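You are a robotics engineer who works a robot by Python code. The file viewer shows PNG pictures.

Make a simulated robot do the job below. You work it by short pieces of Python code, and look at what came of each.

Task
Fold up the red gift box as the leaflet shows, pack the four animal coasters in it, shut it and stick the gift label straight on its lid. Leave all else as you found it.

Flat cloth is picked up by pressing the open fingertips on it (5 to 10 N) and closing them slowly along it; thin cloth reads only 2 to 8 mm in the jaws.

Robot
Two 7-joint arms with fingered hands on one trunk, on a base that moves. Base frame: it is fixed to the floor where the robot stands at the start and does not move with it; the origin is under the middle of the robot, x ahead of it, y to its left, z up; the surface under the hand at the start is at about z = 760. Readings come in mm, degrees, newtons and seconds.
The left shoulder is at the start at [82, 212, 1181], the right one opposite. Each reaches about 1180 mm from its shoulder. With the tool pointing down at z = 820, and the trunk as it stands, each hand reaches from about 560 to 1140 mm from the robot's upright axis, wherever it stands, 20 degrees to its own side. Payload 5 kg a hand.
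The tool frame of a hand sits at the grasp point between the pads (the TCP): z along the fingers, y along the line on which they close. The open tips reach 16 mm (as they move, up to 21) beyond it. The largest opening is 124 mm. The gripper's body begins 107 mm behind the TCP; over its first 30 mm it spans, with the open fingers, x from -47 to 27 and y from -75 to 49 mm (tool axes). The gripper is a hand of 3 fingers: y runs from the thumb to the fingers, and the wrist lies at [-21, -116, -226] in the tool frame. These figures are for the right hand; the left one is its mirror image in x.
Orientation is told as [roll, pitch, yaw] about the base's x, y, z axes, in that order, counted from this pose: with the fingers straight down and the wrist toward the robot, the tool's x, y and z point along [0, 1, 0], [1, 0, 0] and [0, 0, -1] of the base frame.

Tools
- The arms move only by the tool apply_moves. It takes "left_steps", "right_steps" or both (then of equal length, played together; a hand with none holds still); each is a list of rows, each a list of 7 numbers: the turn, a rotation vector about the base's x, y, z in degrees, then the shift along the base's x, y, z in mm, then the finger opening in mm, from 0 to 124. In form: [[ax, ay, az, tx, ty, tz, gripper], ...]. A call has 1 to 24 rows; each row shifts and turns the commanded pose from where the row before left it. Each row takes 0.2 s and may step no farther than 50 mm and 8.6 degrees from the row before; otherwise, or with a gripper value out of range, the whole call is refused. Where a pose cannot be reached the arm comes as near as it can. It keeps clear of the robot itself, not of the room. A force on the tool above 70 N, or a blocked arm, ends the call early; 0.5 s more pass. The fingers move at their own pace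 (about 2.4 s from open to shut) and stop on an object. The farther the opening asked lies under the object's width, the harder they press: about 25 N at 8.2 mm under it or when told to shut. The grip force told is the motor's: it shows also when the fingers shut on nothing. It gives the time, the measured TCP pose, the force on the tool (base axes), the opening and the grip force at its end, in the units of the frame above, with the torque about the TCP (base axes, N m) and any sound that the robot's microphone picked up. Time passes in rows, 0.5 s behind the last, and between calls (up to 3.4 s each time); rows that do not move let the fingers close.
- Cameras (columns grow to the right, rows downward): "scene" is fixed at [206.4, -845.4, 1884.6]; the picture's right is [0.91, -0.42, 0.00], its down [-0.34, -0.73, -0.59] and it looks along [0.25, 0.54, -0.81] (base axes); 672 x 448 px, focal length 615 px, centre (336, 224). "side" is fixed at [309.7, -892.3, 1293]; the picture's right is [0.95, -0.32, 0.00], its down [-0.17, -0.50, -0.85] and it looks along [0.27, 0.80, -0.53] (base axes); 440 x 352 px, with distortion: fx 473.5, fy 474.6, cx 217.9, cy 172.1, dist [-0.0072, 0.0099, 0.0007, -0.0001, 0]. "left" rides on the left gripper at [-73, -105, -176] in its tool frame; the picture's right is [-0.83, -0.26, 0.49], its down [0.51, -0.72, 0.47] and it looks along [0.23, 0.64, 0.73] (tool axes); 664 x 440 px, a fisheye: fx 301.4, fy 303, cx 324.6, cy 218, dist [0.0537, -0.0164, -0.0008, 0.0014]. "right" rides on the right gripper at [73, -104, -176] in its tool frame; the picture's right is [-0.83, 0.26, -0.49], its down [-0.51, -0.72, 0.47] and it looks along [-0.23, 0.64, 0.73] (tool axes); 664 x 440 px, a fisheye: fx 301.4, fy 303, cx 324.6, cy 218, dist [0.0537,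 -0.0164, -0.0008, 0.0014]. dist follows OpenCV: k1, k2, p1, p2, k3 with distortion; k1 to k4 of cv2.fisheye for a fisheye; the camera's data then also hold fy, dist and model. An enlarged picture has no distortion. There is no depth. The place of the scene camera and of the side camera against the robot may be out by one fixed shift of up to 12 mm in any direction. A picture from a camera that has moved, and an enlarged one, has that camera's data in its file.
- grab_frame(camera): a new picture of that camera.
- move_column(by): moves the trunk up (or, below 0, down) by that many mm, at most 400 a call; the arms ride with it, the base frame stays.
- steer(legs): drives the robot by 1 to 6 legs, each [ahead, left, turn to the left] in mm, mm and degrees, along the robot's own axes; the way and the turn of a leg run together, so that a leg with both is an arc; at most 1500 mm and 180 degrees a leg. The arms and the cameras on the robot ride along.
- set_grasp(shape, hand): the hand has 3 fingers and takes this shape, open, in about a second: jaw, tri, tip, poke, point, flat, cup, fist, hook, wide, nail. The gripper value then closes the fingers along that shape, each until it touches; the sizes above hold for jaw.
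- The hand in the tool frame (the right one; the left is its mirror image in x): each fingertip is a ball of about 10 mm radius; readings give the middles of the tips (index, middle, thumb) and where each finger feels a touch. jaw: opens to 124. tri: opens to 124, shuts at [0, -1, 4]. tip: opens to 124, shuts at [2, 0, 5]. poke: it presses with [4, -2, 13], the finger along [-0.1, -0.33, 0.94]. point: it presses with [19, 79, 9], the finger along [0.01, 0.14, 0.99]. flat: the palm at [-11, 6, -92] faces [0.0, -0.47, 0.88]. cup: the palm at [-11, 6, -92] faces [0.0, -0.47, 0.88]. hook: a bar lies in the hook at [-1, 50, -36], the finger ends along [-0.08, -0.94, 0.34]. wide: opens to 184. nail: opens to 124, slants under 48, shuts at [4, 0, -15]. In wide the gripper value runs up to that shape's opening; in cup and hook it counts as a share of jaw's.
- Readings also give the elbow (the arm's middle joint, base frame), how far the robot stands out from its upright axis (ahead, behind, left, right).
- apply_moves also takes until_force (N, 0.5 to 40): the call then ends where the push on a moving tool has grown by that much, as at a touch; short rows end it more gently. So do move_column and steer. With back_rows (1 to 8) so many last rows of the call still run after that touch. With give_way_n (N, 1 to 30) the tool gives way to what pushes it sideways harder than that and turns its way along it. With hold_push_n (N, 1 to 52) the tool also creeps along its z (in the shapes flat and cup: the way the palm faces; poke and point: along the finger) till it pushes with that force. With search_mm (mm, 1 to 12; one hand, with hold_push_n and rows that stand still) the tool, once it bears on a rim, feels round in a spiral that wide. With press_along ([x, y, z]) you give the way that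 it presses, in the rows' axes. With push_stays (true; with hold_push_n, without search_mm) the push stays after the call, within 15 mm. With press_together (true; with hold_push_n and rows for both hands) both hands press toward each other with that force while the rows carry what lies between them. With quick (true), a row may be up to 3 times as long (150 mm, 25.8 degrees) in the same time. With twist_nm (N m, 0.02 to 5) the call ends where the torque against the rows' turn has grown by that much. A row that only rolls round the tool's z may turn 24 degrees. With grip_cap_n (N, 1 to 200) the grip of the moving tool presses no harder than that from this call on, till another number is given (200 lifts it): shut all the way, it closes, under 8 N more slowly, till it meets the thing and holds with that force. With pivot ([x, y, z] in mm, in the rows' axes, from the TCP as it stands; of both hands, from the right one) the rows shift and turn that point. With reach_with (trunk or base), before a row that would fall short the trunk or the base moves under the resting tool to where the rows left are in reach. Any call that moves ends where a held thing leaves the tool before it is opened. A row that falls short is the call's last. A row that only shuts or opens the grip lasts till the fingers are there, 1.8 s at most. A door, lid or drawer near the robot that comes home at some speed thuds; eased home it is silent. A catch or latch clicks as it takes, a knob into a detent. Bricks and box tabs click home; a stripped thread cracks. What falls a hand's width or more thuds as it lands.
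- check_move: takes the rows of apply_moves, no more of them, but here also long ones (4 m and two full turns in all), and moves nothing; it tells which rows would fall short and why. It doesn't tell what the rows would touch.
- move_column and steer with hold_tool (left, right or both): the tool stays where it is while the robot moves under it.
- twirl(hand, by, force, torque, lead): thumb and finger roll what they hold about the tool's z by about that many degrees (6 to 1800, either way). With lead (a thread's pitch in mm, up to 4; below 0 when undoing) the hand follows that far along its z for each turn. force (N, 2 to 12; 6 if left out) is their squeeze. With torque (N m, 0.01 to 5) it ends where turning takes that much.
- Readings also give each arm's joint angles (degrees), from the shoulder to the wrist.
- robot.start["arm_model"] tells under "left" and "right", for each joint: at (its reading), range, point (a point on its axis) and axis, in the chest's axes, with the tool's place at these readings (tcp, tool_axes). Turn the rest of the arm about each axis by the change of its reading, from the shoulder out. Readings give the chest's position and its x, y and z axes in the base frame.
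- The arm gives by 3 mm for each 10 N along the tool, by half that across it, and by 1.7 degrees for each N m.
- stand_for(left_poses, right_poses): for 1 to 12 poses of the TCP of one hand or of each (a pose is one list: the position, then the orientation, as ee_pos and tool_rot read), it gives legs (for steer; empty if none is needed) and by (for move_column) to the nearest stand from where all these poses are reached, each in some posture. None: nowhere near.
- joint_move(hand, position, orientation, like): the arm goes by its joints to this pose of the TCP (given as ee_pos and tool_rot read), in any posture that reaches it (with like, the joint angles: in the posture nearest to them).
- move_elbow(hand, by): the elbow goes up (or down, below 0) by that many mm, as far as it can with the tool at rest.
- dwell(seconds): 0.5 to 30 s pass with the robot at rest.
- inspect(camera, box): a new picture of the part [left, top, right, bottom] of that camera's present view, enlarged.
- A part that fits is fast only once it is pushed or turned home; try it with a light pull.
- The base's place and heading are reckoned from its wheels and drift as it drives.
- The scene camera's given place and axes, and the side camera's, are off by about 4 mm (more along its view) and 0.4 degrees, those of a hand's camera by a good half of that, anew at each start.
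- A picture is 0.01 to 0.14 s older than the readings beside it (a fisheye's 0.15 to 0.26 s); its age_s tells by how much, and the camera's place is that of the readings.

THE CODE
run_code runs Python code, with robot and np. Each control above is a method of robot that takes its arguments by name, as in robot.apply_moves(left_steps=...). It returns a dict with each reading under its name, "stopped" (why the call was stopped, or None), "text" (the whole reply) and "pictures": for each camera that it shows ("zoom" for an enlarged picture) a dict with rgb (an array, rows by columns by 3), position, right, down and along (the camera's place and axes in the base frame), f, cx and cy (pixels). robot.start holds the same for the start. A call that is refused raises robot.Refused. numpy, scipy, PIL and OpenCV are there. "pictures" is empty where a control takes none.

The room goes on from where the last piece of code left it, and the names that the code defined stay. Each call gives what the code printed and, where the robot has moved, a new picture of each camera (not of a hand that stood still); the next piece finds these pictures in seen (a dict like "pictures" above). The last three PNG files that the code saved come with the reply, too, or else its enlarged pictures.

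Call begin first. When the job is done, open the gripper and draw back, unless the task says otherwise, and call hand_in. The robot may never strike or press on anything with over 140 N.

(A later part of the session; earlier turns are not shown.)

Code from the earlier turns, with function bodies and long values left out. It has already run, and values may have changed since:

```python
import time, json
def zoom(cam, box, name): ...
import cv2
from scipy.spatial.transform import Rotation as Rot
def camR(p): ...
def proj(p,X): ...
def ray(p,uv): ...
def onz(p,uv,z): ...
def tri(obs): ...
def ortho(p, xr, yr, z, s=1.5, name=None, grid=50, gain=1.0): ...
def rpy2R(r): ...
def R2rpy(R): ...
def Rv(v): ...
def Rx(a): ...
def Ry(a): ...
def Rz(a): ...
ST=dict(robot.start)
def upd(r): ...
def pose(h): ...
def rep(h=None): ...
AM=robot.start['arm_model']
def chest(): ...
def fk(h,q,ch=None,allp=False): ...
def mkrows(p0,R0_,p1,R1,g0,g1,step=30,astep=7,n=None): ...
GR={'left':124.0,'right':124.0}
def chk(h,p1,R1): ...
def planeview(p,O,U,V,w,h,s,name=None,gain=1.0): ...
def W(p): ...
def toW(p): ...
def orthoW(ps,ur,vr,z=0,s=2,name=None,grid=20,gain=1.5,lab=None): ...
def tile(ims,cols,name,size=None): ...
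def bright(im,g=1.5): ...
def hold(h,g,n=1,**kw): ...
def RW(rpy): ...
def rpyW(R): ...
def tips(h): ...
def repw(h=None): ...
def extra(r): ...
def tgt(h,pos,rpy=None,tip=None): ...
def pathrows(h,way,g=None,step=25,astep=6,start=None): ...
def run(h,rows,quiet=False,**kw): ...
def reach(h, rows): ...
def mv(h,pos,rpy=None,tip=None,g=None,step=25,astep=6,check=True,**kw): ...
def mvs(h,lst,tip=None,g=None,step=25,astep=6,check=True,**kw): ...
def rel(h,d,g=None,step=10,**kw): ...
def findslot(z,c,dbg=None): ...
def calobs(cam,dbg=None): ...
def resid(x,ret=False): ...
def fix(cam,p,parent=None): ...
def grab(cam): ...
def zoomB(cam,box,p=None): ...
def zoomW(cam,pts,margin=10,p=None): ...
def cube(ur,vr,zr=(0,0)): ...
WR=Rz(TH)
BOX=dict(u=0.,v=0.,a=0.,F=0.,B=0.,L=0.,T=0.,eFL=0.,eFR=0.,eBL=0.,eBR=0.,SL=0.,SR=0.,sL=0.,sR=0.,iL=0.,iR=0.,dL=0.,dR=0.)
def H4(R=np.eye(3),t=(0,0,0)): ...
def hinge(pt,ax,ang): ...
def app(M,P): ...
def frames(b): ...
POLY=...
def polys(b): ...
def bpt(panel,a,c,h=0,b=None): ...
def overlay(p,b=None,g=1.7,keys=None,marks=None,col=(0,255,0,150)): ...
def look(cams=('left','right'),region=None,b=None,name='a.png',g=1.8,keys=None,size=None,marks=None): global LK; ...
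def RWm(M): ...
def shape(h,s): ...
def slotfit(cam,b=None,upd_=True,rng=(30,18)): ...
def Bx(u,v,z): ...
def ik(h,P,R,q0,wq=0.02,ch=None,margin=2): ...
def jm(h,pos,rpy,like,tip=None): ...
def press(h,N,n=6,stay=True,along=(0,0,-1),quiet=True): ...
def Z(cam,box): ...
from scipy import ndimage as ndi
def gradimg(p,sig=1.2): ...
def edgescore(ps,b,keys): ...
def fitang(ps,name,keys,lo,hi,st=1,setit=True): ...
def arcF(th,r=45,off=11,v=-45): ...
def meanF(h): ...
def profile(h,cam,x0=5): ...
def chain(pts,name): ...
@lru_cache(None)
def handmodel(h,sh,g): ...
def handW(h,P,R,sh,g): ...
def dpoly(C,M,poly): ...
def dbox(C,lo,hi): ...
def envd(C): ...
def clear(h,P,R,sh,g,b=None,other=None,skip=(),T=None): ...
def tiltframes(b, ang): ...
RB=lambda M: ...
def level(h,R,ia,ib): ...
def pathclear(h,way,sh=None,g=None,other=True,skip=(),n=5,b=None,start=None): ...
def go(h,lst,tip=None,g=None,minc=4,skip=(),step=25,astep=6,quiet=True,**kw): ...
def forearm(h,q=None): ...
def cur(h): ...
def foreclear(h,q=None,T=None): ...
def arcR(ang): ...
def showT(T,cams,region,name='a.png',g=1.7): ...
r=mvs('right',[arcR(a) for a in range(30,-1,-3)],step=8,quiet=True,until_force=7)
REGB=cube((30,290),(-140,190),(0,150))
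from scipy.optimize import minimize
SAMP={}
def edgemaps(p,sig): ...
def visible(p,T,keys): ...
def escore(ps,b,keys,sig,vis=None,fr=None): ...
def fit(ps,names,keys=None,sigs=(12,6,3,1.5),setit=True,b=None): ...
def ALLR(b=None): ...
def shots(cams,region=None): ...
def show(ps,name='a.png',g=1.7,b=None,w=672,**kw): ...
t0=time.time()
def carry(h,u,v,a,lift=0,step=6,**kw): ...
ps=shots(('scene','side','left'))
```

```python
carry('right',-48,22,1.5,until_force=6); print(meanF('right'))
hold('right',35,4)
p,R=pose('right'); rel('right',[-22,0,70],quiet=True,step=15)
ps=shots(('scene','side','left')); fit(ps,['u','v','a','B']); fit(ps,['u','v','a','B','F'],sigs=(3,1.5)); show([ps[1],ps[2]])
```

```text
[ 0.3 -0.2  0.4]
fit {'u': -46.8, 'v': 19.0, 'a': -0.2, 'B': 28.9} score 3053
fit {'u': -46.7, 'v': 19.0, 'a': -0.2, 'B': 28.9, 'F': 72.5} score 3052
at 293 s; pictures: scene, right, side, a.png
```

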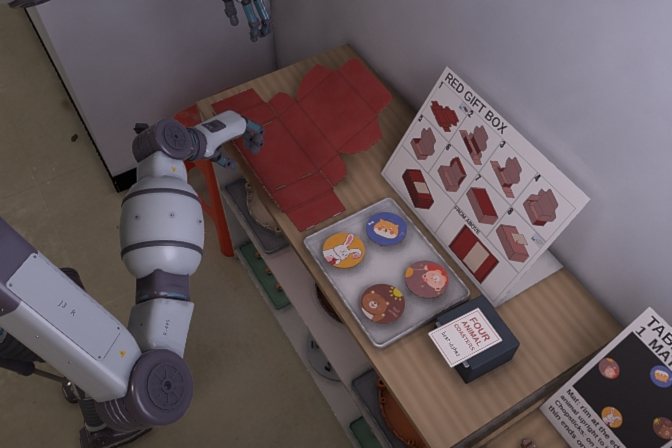

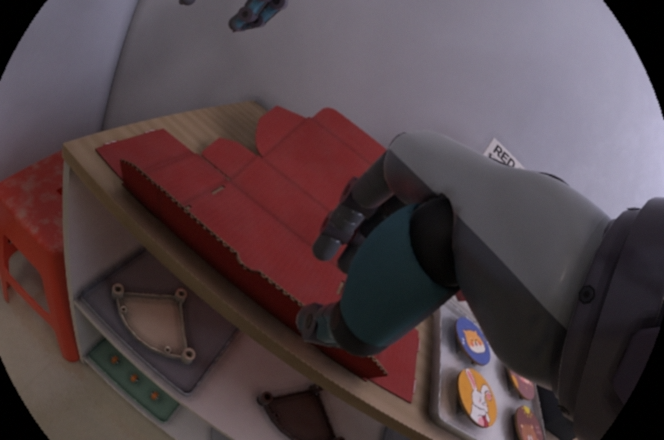

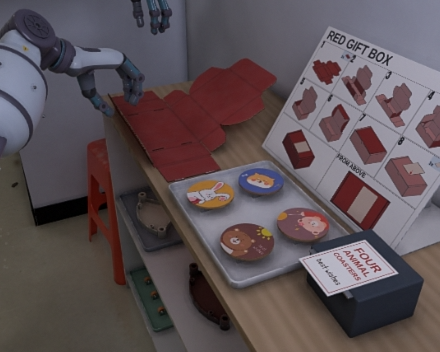

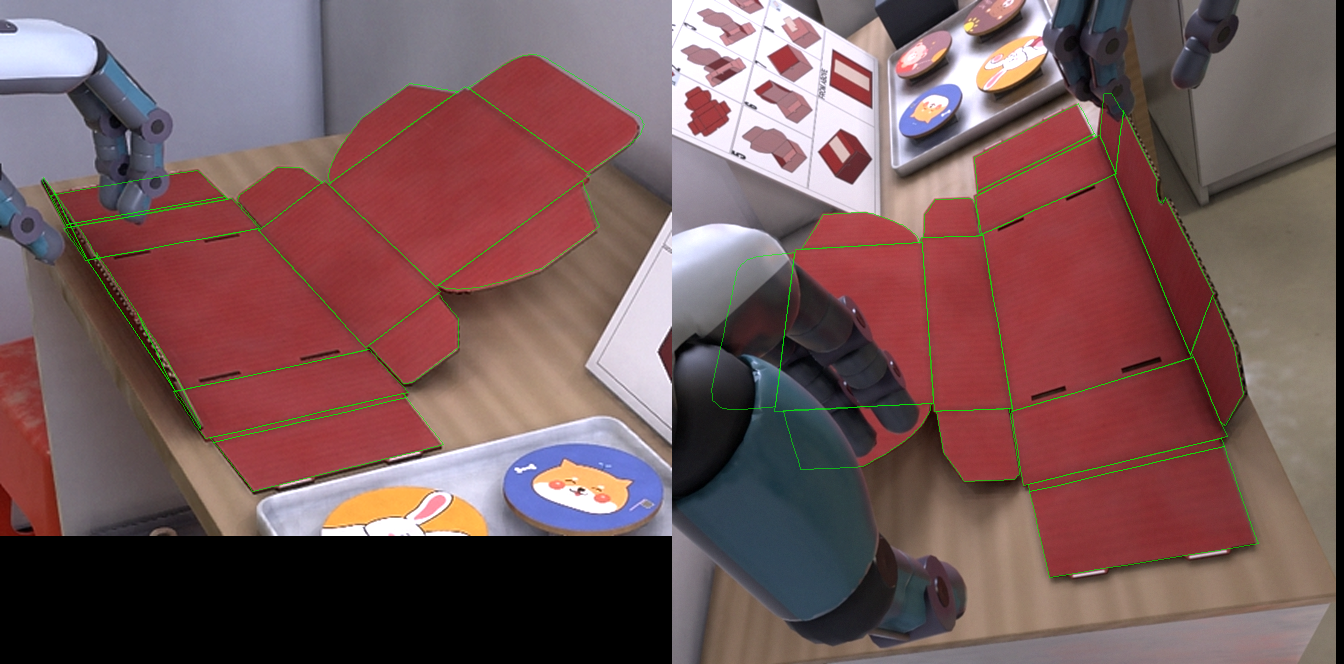

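```python
TIPN={'i':'itip','m':'mtip','t':'ttip'}
def tipof(h,sh,g,f):
    A,N=handmodel(h,sh,int(g)); return A[N==TIPN[f]][-1,:3].copy()
def fingeraxes(h,sh,g,f):
    A,N=handmodel(h,sh,int(g)); t=tipof(h,sh,g,f); j=A[N=={'i':'index','m':'middle','t':'thumb'}[f]][-1,:3]; a=t-j; a/=np.linalg.norm(a)
    d=np.cross(a,[1.,0,0]) if f!='t' else np.cross([1.,0,0],a)
    return a,d/np.linalg.norm(d)   # along, dorsal
def minclear(h,P,R,sh,g,T,other=None,tipname=None,panels=(),q=None,detail=False):
    C,r,N=handW(h,P,R,sh,g)
    if q is not None:
        f=forearm(h,q); C=np.r_[C,f[0]]; r=np.r_[r,f[1]]; N=np.r_[N,f[2]]
    D=envd(C)
    for k in POLY: D[k]=dpoly(C,T[k],POLY[k])
    if other is not None: D['other']=(np.linalg.norm(C[:,None]-other[0][None],axis=-1)-other[1]).min(1)-8
    best=(1e9,)
    near={'itip':'index','mtip':'middle','ttip':'thumb'}
    ex=np.zeros(len(C))
    for tn in ([tipname] if isinstance(tipname,str) else (tipname or [])):
        tc=C[N==tn][-1]; dd=np.linalg.norm(C-tc,axis=1); m=(N==tn)|(N==near[tn]); ex[m]=np.maximum(ex[m],np.clip(30-dd[m]*0.5,0,30))
    for k,d in D.items():
        d=d-r
        d=d+ex*(1 if k in panels else 0.3)
        j=d.argmin()
        if d[j]<best[0]: best=(float(d[j]),str(N[j]),k)
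    return best
def jointmargin(h,q):
    rg=np.array(AM[h]['range'],float); return float(np.minimum(q-rg[:,0],rg[:,1]-q).min())
def ikfast(h,P,R,q0,it=25):
    rg=np.array(AM[h]['range'],float); q=np.array(q0,float); mid=rg.mean(1); half=(rg[:,1]-rg[:,0])/2
    for i in range(it):
        p,r,pts,ax=fk(h,q,allp=True); e=np.r_[P-p,Rot.from_matrix(R@r.T).as_rotvec()*200]
        J=np.r_[np.cross(ax,p-pts).T,ax.T*200]*np.pi/180; n=np.linalg.norm(e)
        if n<0.5 and i>6: break
        if n>120: e*=120/n
        Jp=J.T@np.linalg.inv(J@J.T+0.05*np.eye(6)); x=(q-mid)/half; dq=Jp@e+(np.eye(7)-Jp@J)@(-6*x**7)
        q=np.clip(q+dq,rg[:,0]+2,rg[:,1]-2)
    p,r=fk(h,q); return q,np.linalg.norm(np.r_[P-p,Rot.from_matrix(R@r.T).as_rotvec()*200])
def search(h,sh,g,f,samples,other=None,R0s=None,n=1500,padmax=0.72,q0=None,top=4,spread=None,seed=0,extra_cost=None,cap=30):
    # samples: (tip centre in W, box state, touched panels, push direction in W)
    tip=tipof(h,sh,g,f); a,d=fingeraxes(h,sh,g,f); nail=a*np.cos(np.radians(35))+d*np.sin(np.radians(35))
    Ts=[frames(s[1]) for s in samples]; rng=np.random.default_rng(seed); q0=np.array(ST[h+'_joint angles'] if q0 is None else q0,float)
    def sc(R,useik=False,thr=-1e9):
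        worst=(1e9,); q=q0; jm_=1e9
        nl=max((WR.T@R@nail)@np.array(s[3]) for s in samples if s[3] is not None) if any(s[3] is not None for s in samples) else -1
        pen=max(0,nl-padmax)*100+(extra_cost(R) if extra_cost else 0)
        if cap-pen<thr: return -1e9,None
        for s,T in zip(samples,Ts):
            P=W(s[0])-R@tip
            if useik:
                q,e=ikfast(h,P,R,q)
                if e>3: return -1e9,None
                jm_=min(jm_,jointmargin(h,q))
            c=minclear(h,P,R,sh,g,T,other,TIPN[f],s[2],q if useik else None)
            if c[0]<worst[0]: worst=c
            if worst[0]-pen<thr: return -1e9,None
        return min(worst[0],cap)-pen-(max(0,14-jm_)*0.7 if useik else 0),(worst,round(jm_),round(nl,2),q.round())
    Rc=R0s if R0s is not None else pose(h)[1]; cand=[]
    for i in range(n):
        v=rng.normal(size=3); v*=(spread or 100)*rng.random()**(1/2.5)/np.linalg.norm(v); R=Rv(v)@Rc; s,_=sc(R,thr=-8)
        if s>-8: cand.append((s-np.linalg.norm(v)*0.04,R))
    cand.sort(key=lambda x:-x[0]); res=[]
    for s,R in cand[:40]:
        s2,info=sc(R,True)
        if info: res.append((s2-np.degrees(Rot.from_matrix(R@Rc.T).magnitude())*0.04,R,info))
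    res.sort(key=lambda x:-x[0]); out=[]
    for s,R,info in res[:top]:
        for i in range(25):
            R2=Rv(rng.normal(size=3)*5)@R; s2,i2=sc(R2,thr=s)
            if i2 is None: continue
            s2,i2=sc(R2,True); s2-=np.degrees(Rot.from_matrix(R2@Rc.T).magnitude())*0.04
            if s2>s: s,R,info=s2,R2,i2
        out.append((s,R,info))
    out.sort(key=lambda x:-x[0])
    for s,R,info in out: print(sh,f,'score %.1f'%s,'rpy',rpyW(R).round(),'dir',np.round(WR.T@R@a,2).tolist(),'nail',np.round(WR.T@R@d,2).tolist(),(round(info[0][0]),)+info[0][1:],info[1:3],info[3].astype(int))
    if not out: print(sh,f,'none',len(cand))
    return out
def pushsample(panel,a,c,b,side=-1,off=11,panels=None):
    M=frames(b)[panel]; return (app(M,[a,c,side*off]),b,panels or (panel,),-side*M[:3,2])
# holder: right, crosswise, leaning toward the robot
for tilt,uu in((30,-5),(35,0),(35,-10),(40,0)):
    Rh=RB(Ry(-tilt)@Rz(90)); Ph=W(Bx(uu,0,16))
    print(tilt,uu,clear('right',Ph,Rh,'jaw',110,b={**BOX,'B':118},skip=[('*','base'),('*','table')])[:3],ikfast('right',Ph,Rh,ST['right_joint angles']))
Rh=RB(Ry(-35)@Rz(90)); Ph=W(Bx(-5,0,16)); OTH=handW('right',Ph,Rh,'jaw',110)
s1=[pushsample('L',66.7+140,65,{**BOX,'B':t,'L':l}) for t,l in((27,0),(55,13),(90,13))]
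s2=[pushsample('B',66.7+50,60,{**BOX,'B':t},panels=('B','L')) for t in(62,90,118)]
t0=time.time()
for sh,g,f in(('point',0,'i'),('flat',124,'m')):
    o1=search('left',sh,g,f,s1,OTH,n=700,top=2); o2=search('left',sh,g,f,s2,OTH,n=700,top=2)
print(time.time()-t0)
```

```text
30 -5 [(2.2, 'wrist', 'T'), (6.7, 'flange', 'T'), (19.0, 'flange', 'L')] (array([ 79.9,  37.4, -95.7, 102.2,  43.3, -29. , -18.8]), np.float64(0.005012468446086526))
35 0 [(13.8, 'wrist', 'T'), (19.3, 'flange', 'T'), (19.4, 'palm', 'F')] (array([ 77.4,  37.9, -94.1, 103.2,  33.4, -28.7, -14.7]), np.float64(0.004689673967500622))
35 -10 [(11.8, 'index', 'F'), (13.0, 'thumb', 'F'), (15.3, 'palm', 'F')] (array([ 76.5,  38.4, -93.6, 104.6,  32. , -29.6, -14. ]), np.float64(0.004273429898055959))
40 0 [(10.9, 'palm', 'F'), (11.9, 'thumb', 'F'), (12.0, 'index', 'F')] (array([ 74.3,  38.4, -92.2, 104.5,  23. , -28.9, -10.8]), np.float64(0.00399508242216193))
point i score 6.0 rpy [ 93.  33. -66.] dir [0.96, 0.01, -0.28] nail [-0.14, -0.86, -0.5] (10, 'index', 'L') (22, np.float64(-0.58)) [ 40  39 -50 122 -20 -58 -54]
point i score 5.8 rpy [ 61.  -2. -56.] dir [0.88, -0.0, -0.48] nail [0.14, -0.95, 0.26] (8, 'ttip', 'L') (21, np.float64(-0.58)) [ 29  31 -34 123 -12 -57 -23]
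point i score -6.4 rpy [-25. -22. -81.] dir [-0.33, -0.78, -0.53] nail [0.3, -0.62, 0.73] (-5, 'thumb', 'eBL') (18, np.float64(0.1)) [ 62  24 -36  47 104 -90 -75]
flat m score -0.2 rpy [-22. -16. -35.] dir [0.6, -0.71, -0.37] nail [0.51, -0.02, 0.86] (2, 'middle', 'dL') (33, np.float64(-0.19)) [ 28  43 -23 111  70 -47  -6]
flat m score -1.9 rpy [  7.  18. -79.] dir [0.18, -0.5, -0.85] nail [0.07, -0.85, 0.52] (-1, 'itip', 'L') (31, np.float64(-0.09)) [ 64  44 -47 101  68 -84 -38]
flat m score -3.1 rpy [ -7. -31. -89.] dir [-0.06, -0.98, -0.17] nail [0.09, -0.17, 0.98] (-2, 'middle', 'eBL') (28, np.float64(0.19)) [ 51  28 -30  55 107 -84 -94]
flat m score -6.6 rpy [  19.  -20. -105.] dir [-0.04, -0.95, -0.31] nail [-0.33, -0.28, 0.9] (-5, 'index', 'eBL') (37, np.float64(0.32)) [  50   31  -30   64  100  -76 -109]
56.52401304244995
at 293 s; pictures: none, as the robot has not moved
```

```python
def orient(ta,wa,tb,wb):
    def fr(a,b):
        a=np.array(a,float);a/=np.linalg.norm(a);b=np.array(b,float);b=b-a*(a@b);b/=np.linalg.norm(b);return np.c_[a,b,np.cross(a,b)]
    return WR@fr(wa,wb)@fr(ta,tb).T
FD=np.array([0,.88,.47]); PN=np.array([0,-.47,.88])
def evalpath(h,sh,g,items,other=None,tipname=None,q0=None,skip=()):
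    q=np.array(ST[h+'_joint angles'] if q0 is None else q0,float)
    for lab,(P,R),b in items:
        q,e=ikfast(h,P,R,q); c=clear(h,P,R,sh,g,b=b,other=other,skip=skip)[:4]
        print(lab,'e%.0f'%e,q.round().astype(int),c,foreclear(h,q,frames(b))[0])
TML=tipof('left','flat',124,'m')
def lidpose(th,r,v=75,inc=15,lag=5,off=11,L=0):
    b={**BOX,'B':th,'L':L}; M=frames(b)['L' if r>63 else 'B']; pos=app(M,[66.7+r,v,-off]); M2=frames({**BOX,'B':th+L-lag})['B']
    rad,side,nrm=M2[:3,0],M2[:3,1],M2[:3,2]
    R=orient(PN,nrm,FD,-side*np.cos(np.radians(inc))-rad*np.sin(np.radians(inc)))
    return pos,R,b
items=[]
for th,r,L in((22,135,0),(29,135,0),(50,135,13),(85,135,13),(55,50,0),(65,50,0),(90,50,0),(118,50,0)):
    pos,R,b=lidpose(th,r,L=L,lag=0 if th<100 else 20); items.append(((th,r),tgt('left',pos,R,TML),b))
evalpath('left','flat',124,items,OTH)
```

```text
(22, 135) e380 [  83   10  -50   36  129 -108   17] [(0.2, 'mtip', 'L'), (0.7, 'itip', 'L'), (1.0, 'index', 'L'), (1.0, 'index', 'dL')] (134, 'wall')
(29, 135) e767 [ 122  -21  -54    4  116 -113  -21] [(0.2, 'mtip', 'L'), (0.7, 'itip', 'L'), (1.0, 'index', 'L'), (1.0, 'index', 'dL')] (182, 'wall')
(50, 135) e46 [  79   16  -48   11  128 -113    5] [(0.2, 'mtip', 'L'), (0.7, 'itip', 'L'), (1.0, 'index', 'L'), (1.0, 'index', 'dL')] (159, 'dL')
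(85, 135) e0 [ 63  35 -45  60 124 -98 -10] [(0.2, 'mtip', 'L'), (0.7, 'itip', 'L'), (1.0, 'index', 'L'), (1.0, 'index', 'dL')] (197, 'dL')
(55, 50) e55 [  76   13  -44    4  122 -113    4] [(-1.7, 'thumb', 'dL'), (-0.9, 'ttip', 'dL'), (0.2, 'mtip', 'B'), (0.7, 'itip', 'L')] (107, 'table')
(65, 50) e33 [  74   16  -46   12  122 -113   -3] [(-1.7, 'thumb', 'dL'), (-0.9, 'ttip', 'dL'), (0.2, 'mtip', 'B'), (0.7, 'itip', 'L')] (111, 'table')
(90, 50) e0 [  65   27  -46   40  121 -105  -16] [(-1.7, 'thumb', 'dL'), (-0.9, 'ttip', 'dL'), (0.2, 'mtip', 'B'), (0.7, 'itip', 'L')] (134, 'table')
(118, 50) e0 [ 60  33 -46  53 121 -98 -19] [(0.2, 'mtip', 'B'), (4.0, 'middle', 'B'), (5.8, 'middle', 'eBL'), (6.5, 'mtip', 'L')] (141, 'table')
at 293 s; pictures: none, as the robot has not moved
```

```python
GL=64; TJ=(tipof('left','jaw',GL,'m')+tipof('left','jaw',GL,'i'))/2
def lidpose(th,r,v=78,inc=15,thh=None,off=11,L=0,tw=0):
    b={**BOX,'B':th,'L':L}; M=frames(b)['L' if r>63 else 'B']; pos=app(M,[66.7+r,v,-off]); M2=frames({**BOX,'B':th+L if thh is None else thh})['B']
    rad,side,nrm=M2[:3,0],M2[:3,1],M2[:3,2]
    zz=-side*np.cos(np.radians(inc))-rad*np.sin(np.radians(inc)); zz=zz*np.cos(np.radians(tw))+nrm*np.sin(np.radians(tw))
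    R=orient([0,0,1],zz,[0,1,0],-nrm)
    return pos,R,b
Rh=RB(Ry(-35)@Rz(90)); Rh,_=level('right',Rh,0,2); Ph=W(Bx(-3,-45,16)); OTH=handW('right',Ph,Rh,'jaw',60)
items=[]
for th,r,L,thh,inc in((22,135,0,None,15),(29,135,0,None,15),(50,135,13,None,15),(85,135,13,85,15),(55,45,0,70,28),(65,45,0,70,28),(90,45,0,85,28),(118,45,0,95,28)):
    pos,R,b=lidpose(th,r,L=L,thh=thh,inc=inc); items.append(((th,r),tgt('left',pos,R,TJ),b))
evalpath('left','jaw',GL,items,OTH,skip=[('mtip','L'),('itip','L')])
```

```text
(22, 135) e0 [ 65  21 -32  46  87 -79  65] [(1.1, 'index', 'dL'), (5.3, 'middle', 'table'), (6.8, 'index', 'L'), (9.5, 'mtip', 'dL')] (146, 'table')
(29, 135) e0 [ 61  24 -31  56  87 -74  64] [(1.1, 'index', 'dL'), (6.8, 'index', 'L'), (9.5, 'mtip', 'dL'), (9.7, 'palm', 'dL')] (150, 'table')
(50, 135) e0 [ 44  31 -25  83  85 -52  48] [(1.1, 'index', 'dL'), (6.8, 'index', 'L'), (9.5, 'mtip', 'dL'), (9.7, 'palm', 'dL')] (141, 'table')
(85, 135) e0 [ 29  33 -18  98  89 -39  28] [(8.3, 'mtip', 'dL'), (8.5, 'index', 'dL'), (9.5, 'middle', 'L'), (9.6, 'middle', 'dL')] (149, 'table')
(55, 45) e0 [ 40  34 -30  87  79 -48  40] [(-8.7, 'index', 'dL'), (-2.6, 'itip', 'B'), (2.0, 'index', 'B'), (2.0, 'index', 'L')] (122, 'table')
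(65, 45) e0 [ 40  34 -30  88  78 -48  42] [(-2.4, 'index', 'dL'), (-0.8, 'itip', 'B'), (1.2, 'mtip', 'B'), (1.5, 'palm', 'dL')] (127, 'table')
(90, 45) e0 [ 32  35 -27  93  80 -36  28] [(-0.6, 'mtip', 'B'), (1.0, 'itip', 'B'), (2.4, 'palm', 'dL'), (5.4, 'index', 'dL')] (111, 'table')
(118, 45) e0 [ 26  34 -24  95  86 -29  12] [(-3.8, 'mtip', 'B'), (4.2, 'itip', 'B'), (8.4, 'palm', 'dL'), (9.0, 'middle', 'B')] (98, 'table')
at 293 s; pictures: none, as the robot has not moved
```

```python
hold('right',105,3,grip_cap_n=200)
Rh,th_=level('right',RB(Ry(-35)@Rz(90)),0,2)
up=np.array([-np.sin(np.radians(35)),0,np.cos(np.radians(35))])
hp=Bx(-3,-22,13)
go('right',[(hp+up*150+[0,-20,20],RB(Ry(-30)@Rz(45))),(hp+up*110+[20,0,0],Rh),(hp+up*40+[10,0,0],Rh),(hp+[0,0,10],Rh)],tip=th_); repw('right')
rel('right',[0,0,-14],step=2,until_force=3,quiet=True); press('right',18); repw('right')
OTH=cur('right'); items=[]
for th,r,L,thh,inc,v in((22,135,0,None,15,78),(50,135,13,None,15,78),(85,135,13,85,15,78),(55,42,0,65,20,84),(65,42,0,68,20,84),(90,42,0,90,20,84),(118,44,0,102,20,84)):
    pos,R,b=lidpose(th,r,L=L,thh=thh,inc=inc,v=v); items.append(((th,r),tgt('left',pos,R,TJ),b))
evalpath('left','jaw',GL,items,OTH,skip=[('mtip','L'),('itip','L')])
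print(clear('right',*pose('right'),'jaw',105,b={**BOX,'B':118},skip=[('*','base'),('*','table')])[:3],foreclear('right',T=frames({**BOX,'B':118})))
ps=shots(('scene','side','left')); fit(ps,['u','v','a','B'],sigs=(4,1.5)); show([ps[1],ps[2]])
```

```text
right W [-44.1  -3.5  30.4] rpy [-34.9  -2.9  89.7] F [-0.9 -0.1  0.4] w 106.4 ff 0.1 jaw 
   tips [[-47.4, 58.4, 25.0], [-27.4, 58.0, 38.4], [-42.5, -66.7, 24.0]] elb [-362. -499.  349.] q [ 75  41 -90 104  39 -26 -21]
right W [-48.9  -2.3  16.6] rpy [-35.2  -3.1  89.6] F [-3.3 -0.2 17.2] w 106.7 ff 4.1 jaw 
   tips [[-50.7, 59.6, 12.1], [-32.7, 58.2, 25.4], [-43.9, -63.9, 11.9]] elb [-370. -497.  337.] q [ 73  41 -89 104  37 -26 -21]
(22, 135) e0 [ 65  21 -32  45  87 -79  64] [(1.1, 'index', 'dL'), (5.3, 'middle', 'table'), (6.8, 'index', 'L'), (9.5, 'mtip', 'dL')] (147, 'table')
(50, 135) e0 [ 44  30 -24  83  85 -53  48] [(1.1, 'index', 'dL'), (6.8, 'index', 'L'), (9.5, 'mtip', 'dL'), (9.7, 'palm', 'dL')] (141, 'table')
(85, 135) e0 [ 29  32 -18  98  89 -39  28] [(8.3, 'mtip', 'dL'), (8.5, 'index', 'dL'), (9.5, 'middle', 'L'), (9.6, 'middle', 'dL')] (149, 'table')
(55, 42) e0 [ 38  32 -26  84  85 -49  40] [(-1.8, 'itip', 'B'), (2.2, 'mtip', 'B'), (3.8, 'index', 'B'), (4.2, 'index', 'L')] (112, 'table')
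(65, 42) e0 [ 36  32 -25  85  85 -47  38] [(-0.5, 'itip', 'B'), (0.9, 'mtip', 'B'), (5.9, 'index', 'B'), (6.4, 'index', 'L')] (113, 'table')
(90, 42) e0 [ 28  28 -18  88  95 -37   7] [(0.1, 'itip', 'B'), (0.3, 'mtip', 'B'), (6.8, 'index', 'B'), (7.4, 'index', 'L')] (76, 'table')
(118, 44) e0 [ 22  23 -12  88 104 -38 -15] [(-2.8, 'mtip', 'B'), (3.2, 'itip', 'B'), (8.4, 'mtip', 'eBL'), (9.3, 'middle', 'B')] (63, 'table')
[(14.7, 'ttip', 'SR'), (16.6, 'thumb', 'F'), (19.6, 'index', 'F')] [(90, 'T'), (101, 'dR'), (106, 'L')]
fit {'u': -46.8, 'v': 18.7, 'a': -0.3, 'B': 29.0} score 2420
at 303 s; pictures: scene, right, side, a.png
```

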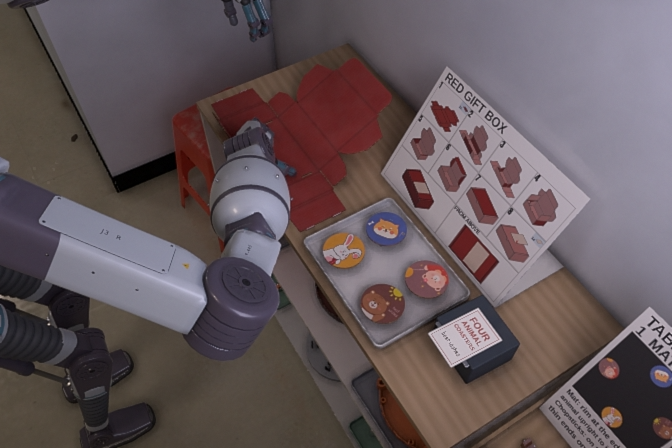

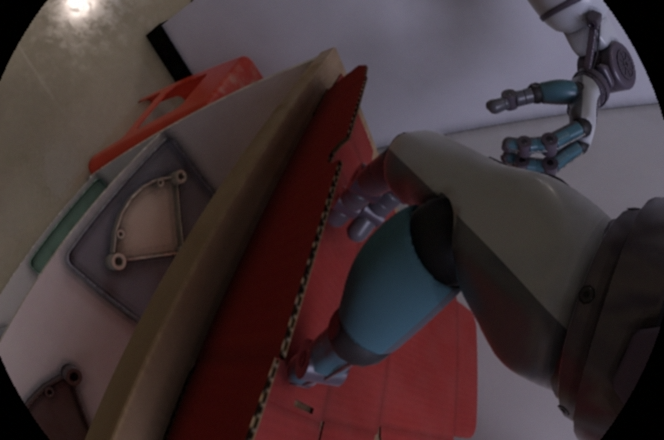

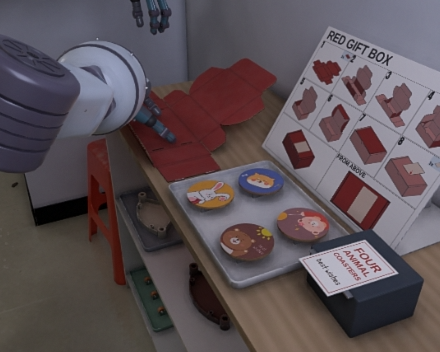

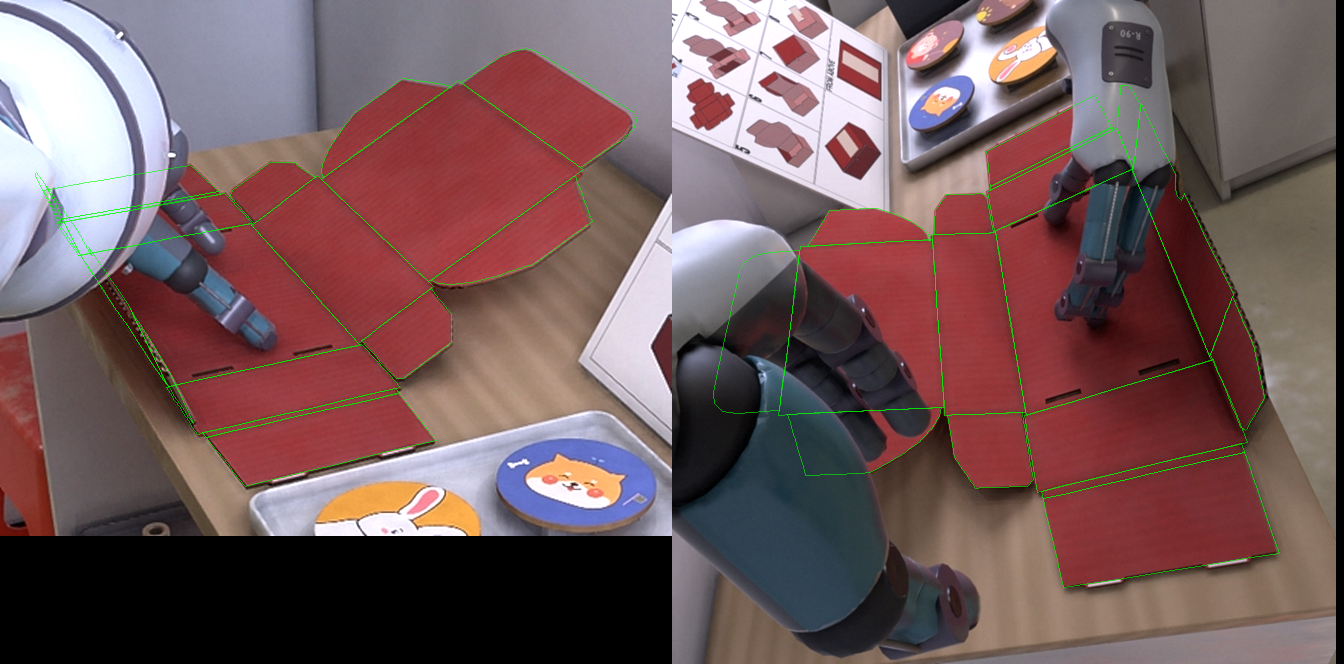

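```python
hold('left',GL,2)
pos,R,b=lidpose(25,142,thh=32,inc=16); zd=WR.T@R[:,2]
go('left',[(pos-zd*170+[0,0,70],R)],tip=TJ,astep=6); repw('left'); print(foreclear('left'))
go('left',[(pos-zd*120,R),(pos,R)],tip=TJ,step=10,minc=1,until_force=4); repw('left'); print(foreclear('left'))
show(shots(('left','scene'),cube((0,260),(-50,220),(0,150))))
```

```text
left W [176.1 260.9 185.3] rpy [-74.1  58.2  -0.2] F [0.  1.1 0. ] w 63.3 ff 0.1 jaw 
   tips [[202.6, 253.7, 154.0], [185.0, 261.5, 140.8], [153.1, 256.7, 220.6]] elb [-284.  420.  343.] q [ 74  28 -29  38  90 -86  51]
[(190, 'wall'), (281, 'table'), (294, 'iL')]
left W [136.2 100.   89. ] rpy [-73.8  57.8  -0.3] F [ 0.1 -0.5  0.3] w 63.3 ff 0.0 jaw 
   tips [[162.9, 92.6, 57.9], [145.5, 100.6, 44.6], [113.0, 95.8, 124.1]] elb [-323.  376.  256.] q [ 62  22 -31  53  86 -73  59]
[(147, 'table'), (155, 'iL'), (167, 'eFL')]
at 319 s; pictures: scene, left, side, a.png
```

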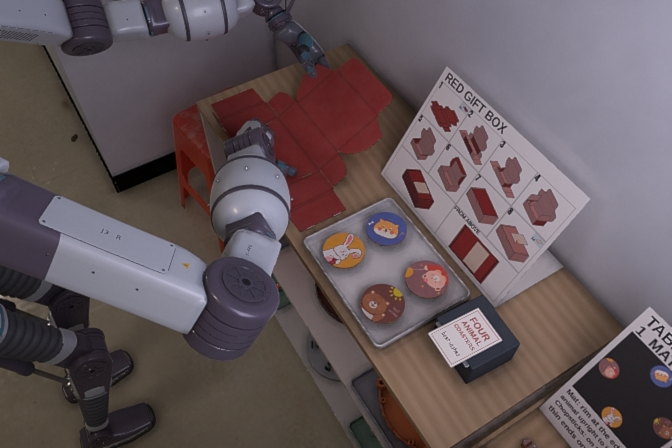

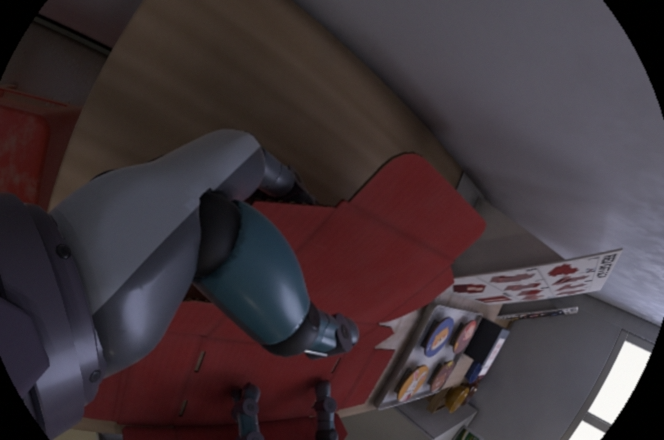

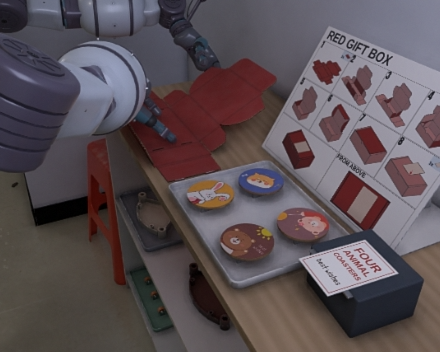

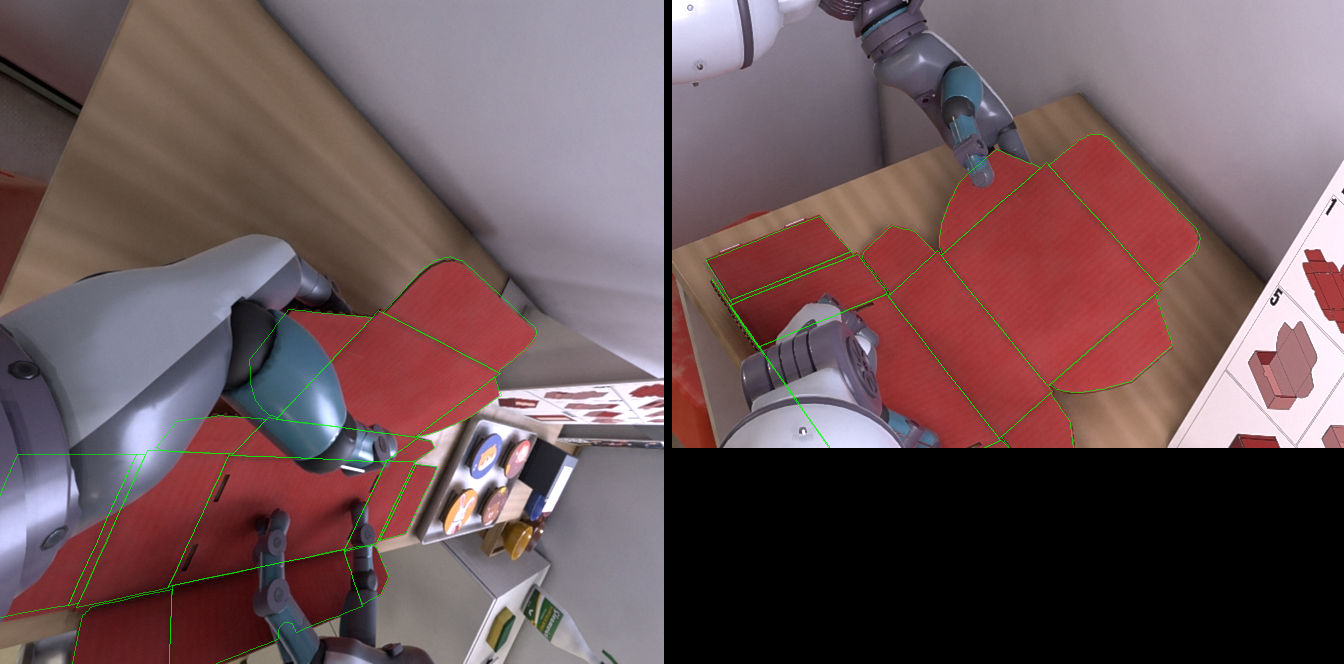

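```python
def runarc(h,items,tip,minc=-3,skip=(),uf=6,step=8,other=True,astep=5,g=None):
    o=cur('left' if h=='right' else 'right') if other else None; worst=[]
    for pos,R,b in items:
        worst+=clear(h,*tgt(h,pos,R,tip),ST[h+'_shape'],GR[h] if g is None else g,b=b,other=o,skip=skip)[:1]
    worst.sort()
    if worst[0][0]<minc: raise RuntimeError('clearance '+str(worst[:3]))
    r=mvs(h,[(p,R) for p,R,b in items],tip=tip,step=step,astep=astep,quiet=True,g=g,**({'until_force':uf} if uf else {}))
    F=meanF(h); print('arc done F',F,'min clr',worst[0],(r['stopped'] or '')[:60], {k:v for k,v in r.items() if 'sound' in k or 'heard' in k}); return r
def p1(th):
    L=float(np.clip((th-29)*0.5,0,13)); return lidpose(th,142,L=L,thh=max(32,min(th+L,88)),inc=16)
r=runarc('left',[p1(t) for t in range(29,96,4)],TJ)
BOX.update(B=93,L=13); ps=shots(('scene','side','left')); fit(ps,['B','L'],sigs=(8,4,1.5)); 
def p1b(th): return lidpose(th,142,thh=min(th+5,88),inc=16)
r=runarc('left',[p1b(t) for t in range(98,53,-4)],TJ,minc=-9)
BOX.update(B=67,L=0); ps=shots(('scene','side','left')); fit(ps,['B','L'],sigs=(8,4,1.5)); fit(ps,['u','v','a','B','L','T','dL','dR'],sigs=(3,1.5)); show([ps[1],ps[0]])
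```

```text
Traceback (most recent call last):
  File "code55", line 12, in <module>
    r=runarc('left',[p1(t) for t in range(29,96,4)],TJ)
  File "code55", line 7, in runarc
    if worst[0][0]<minc: raise RuntimeError('clearance '+str(worst[:3]))
                         ^^^^^^^^^^^^^^^^^^^^^^^^^^^^^^^^^^^^^^^^^^^^^^^
RuntimeError: clearance [(-3.2, 'mtip', 'L'), (-2.5, 'mtip', 'L'), (-1.7, 'mtip', 'L')]
at 319 s; pictures: none, as the robot has not moved
```

```python
SK=[('mtip','L'),('itip','L'),('mtip','B'),('itip','B')]
r=runarc('left',[p1(t) for t in range(29,96,4)],TJ,skip=SK)
BOX.update(B=93,L=13); ps=shots(('scene','side','left')); fit(ps,['B','L'],sigs=(8,4,1.5)); 
def p1b(th): return lidpose(th,142,thh=min(th+5,88),inc=16)
r=runarc('left',[p1b(t) for t in range(98,53,-4)],TJ,skip=SK)
BOX.update(B=67,L=0); ps=shots(('scene','side','left')); fit(ps,['B','L'],sigs=(8,4,1.5)); fit(ps,['u','v','a','B','L','T','dL','dR'],sigs=(3,1.5)); show([ps[1],ps[0]])
```

```text
arc done F [ 1.1 -0.4 -0.2] min clr (2.3, 'index', 'dL')  {}
fit {'B': 114.5, 'L': -14.1} score 2190
arc done F [ 0.3  0.  -0. ] min clr (1.3, 'index', 'dL')  {}
fit {'B': 60.5, 'L': 1.7} score 2346
fit {'u': -47.6, 'v': 19.3, 'a': -0.2, 'B': 60.3, 'L': 0.8, 'T': 2.9, 'dL': 0.2, 'dR': -0.5} score 2391
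at 334 s; pictures: scene, left, side, a.png
```

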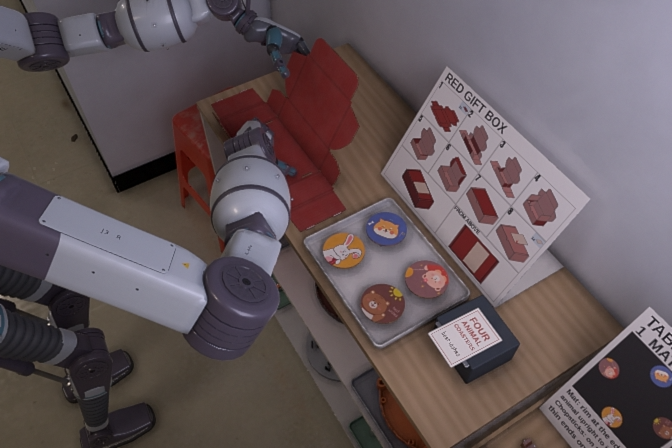

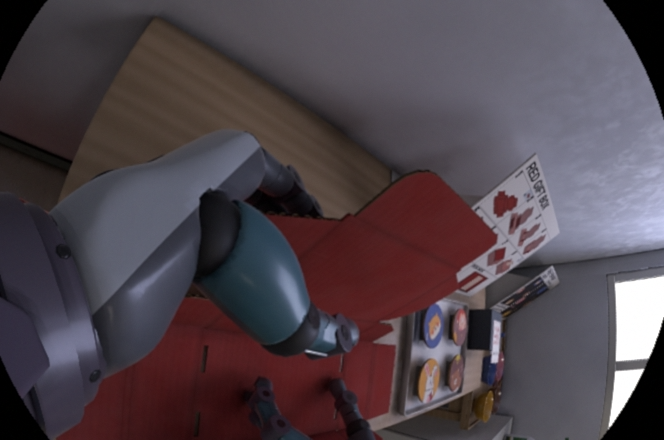

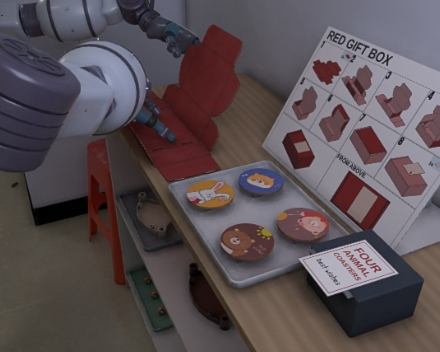

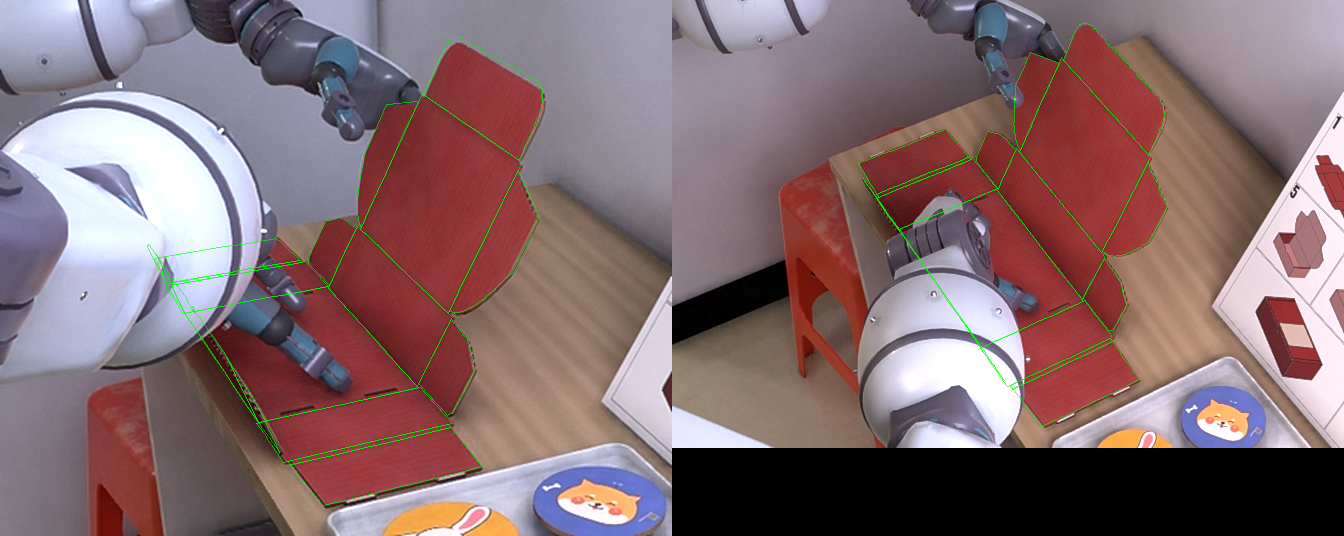

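```python
def p2(th,off=11): return lidpose(th,float(np.interp(th,[90,118],[43,46])),v=84,thh=float(np.interp(th,[60,90,120],[66,92,106])),inc=20,off=off)
pos,R,b=p2(60,off=17); pm,Rm,_=lidpose(60,95,v=84,thh=64,inc=18,off=18)
go('left',[(pm,Rm),(pos,R)],tip=TJ,step=10,minc=1,until_force=4); repw('left')
r=runarc('left',[p2(t) for t in range(60,101,4)],TJ,skip=SK,uf=8); repw()
r=runarc('left',[p2(t) for t in range(103,116,3)],TJ,skip=SK,uf=5); repw('left')
BOX.update(B=115,L=0); ps=shots(('scene','side','left')); fit(ps,['B'],sigs=(8,4,1.5)); fit(ps,['u','v','a','B','L'],sigs=(3,1.5)); show([ps[1],ps[0]])
```

```text
left W [ 19.2 105.8  49.9] rpy [-70.3  24.   -0.1] F [ 1.  -0.6 -0.4] w 64.6 ff 0.1 jaw 
   tips [[59.1, 98.4, 38.5], [51.7, 106.9, 17.6], [-19.7, 101.7, 65.9]] elb [-487.  444.  173.] q [ 37  30 -24  83  84 -50  38]
arc done F [ 3.2  1.  -0.8] min clr (5.0, 'index', 'B')  {}
left W [-17.5 106.8  45.2] rpy [-69.4  -6.7   0.1] F [ 3.8  1.3 -0.9] w 64.6 ff 0.0 jaw 
   tips [[22.6, 99.3, 56.5], [25.9, 107.1, 34.6], [-59.2, 102.5, 39.0]] elb [-570.  412.  127.] q [ 25  25 -14  88  97 -38  -4]
right W [-47.4  -0.9  16. ] rpy [-35.3  -3.   89.8] F [-2.5 -0.3 17.6] w 105.2 ff 0.5 jaw 
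   tips [[-49.7, 61.0, 11.5], [-31.1, 59.9, 24.3], [-42.0, -63.9, 13.3]] elb [-366. -499.  336.] q [ 73  41 -89 104  37 -26 -21]
arc done F [ 4.8 -0.3 -0.2] min clr (8.2, 'index', 'B')  {}
left W [-31.1 104.8  43.7] rpy [-70.2 -13.7  -0.5] F [ 6.  -0.9 -0.4] w 64.9 ff 0.0 jaw 
   tips [[7.2, 97.1, 59.9], [14.1, 106.4, 38.5], [-71.8, 101.0, 32.6]] elb [-590.  385.  119.] q [ 22  21  -9  88 103 -40 -17]
fit {'B': 113.1} score 2373
fit {'u': -46.3, 'v': 18.0, 'a': -0.2, 'B': 118.7, 'L': -6.6} score 2358
at 344 s; pictures: scene, left, side, a.png
```

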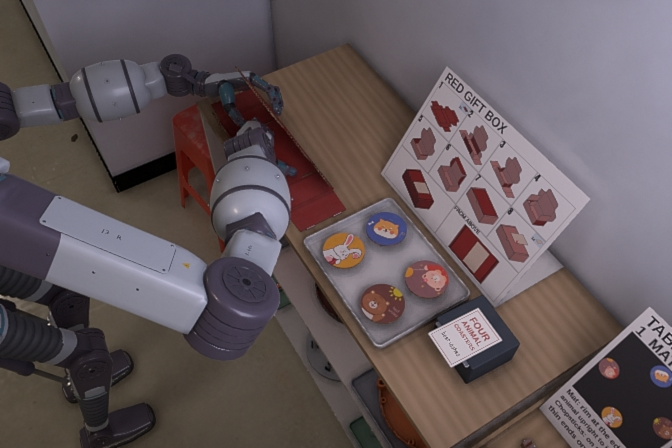

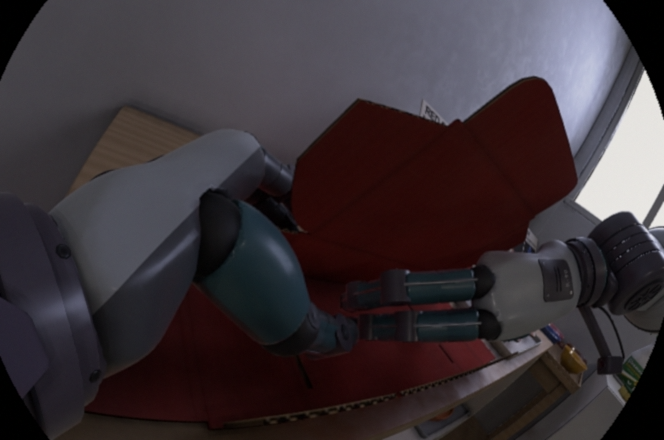

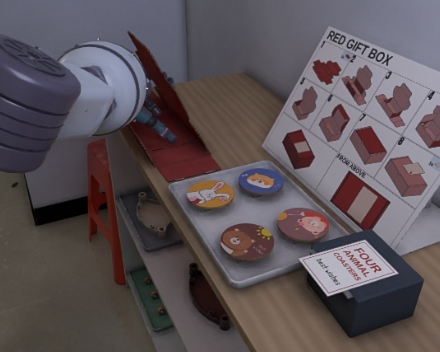

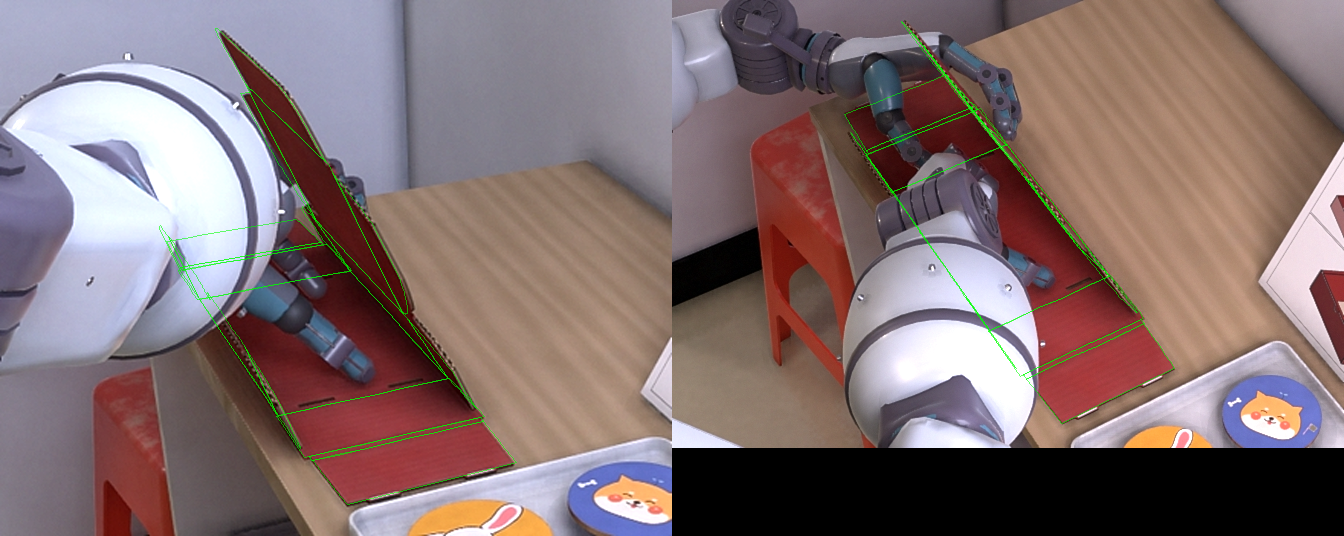

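```python
r=runarc('left',[p2(t) for t in range(112,69,-4)],TJ,skip=SK,uf=None)
BOX.update(B=87,L=0); ps=shots(('scene','side','left')); fit(ps,['B'],sigs=(8,4,1.5)); fit(ps,['u','v','a','B','L'],sigs=(3,1.5)); show([ps[1],ps[0]])
```

```text
arc done F [-0.1  0.2 -0.2] min clr (5.5, 'index', 'B')  {}
fit {'B': 78.4} score 2491
fit {'u': -47.6, 'v': 17.9, 'a': -0.2, 'B': 78.0, 'L': -0.4} score 2560
at 347 s; pictures: scene, left, side, a.png
```

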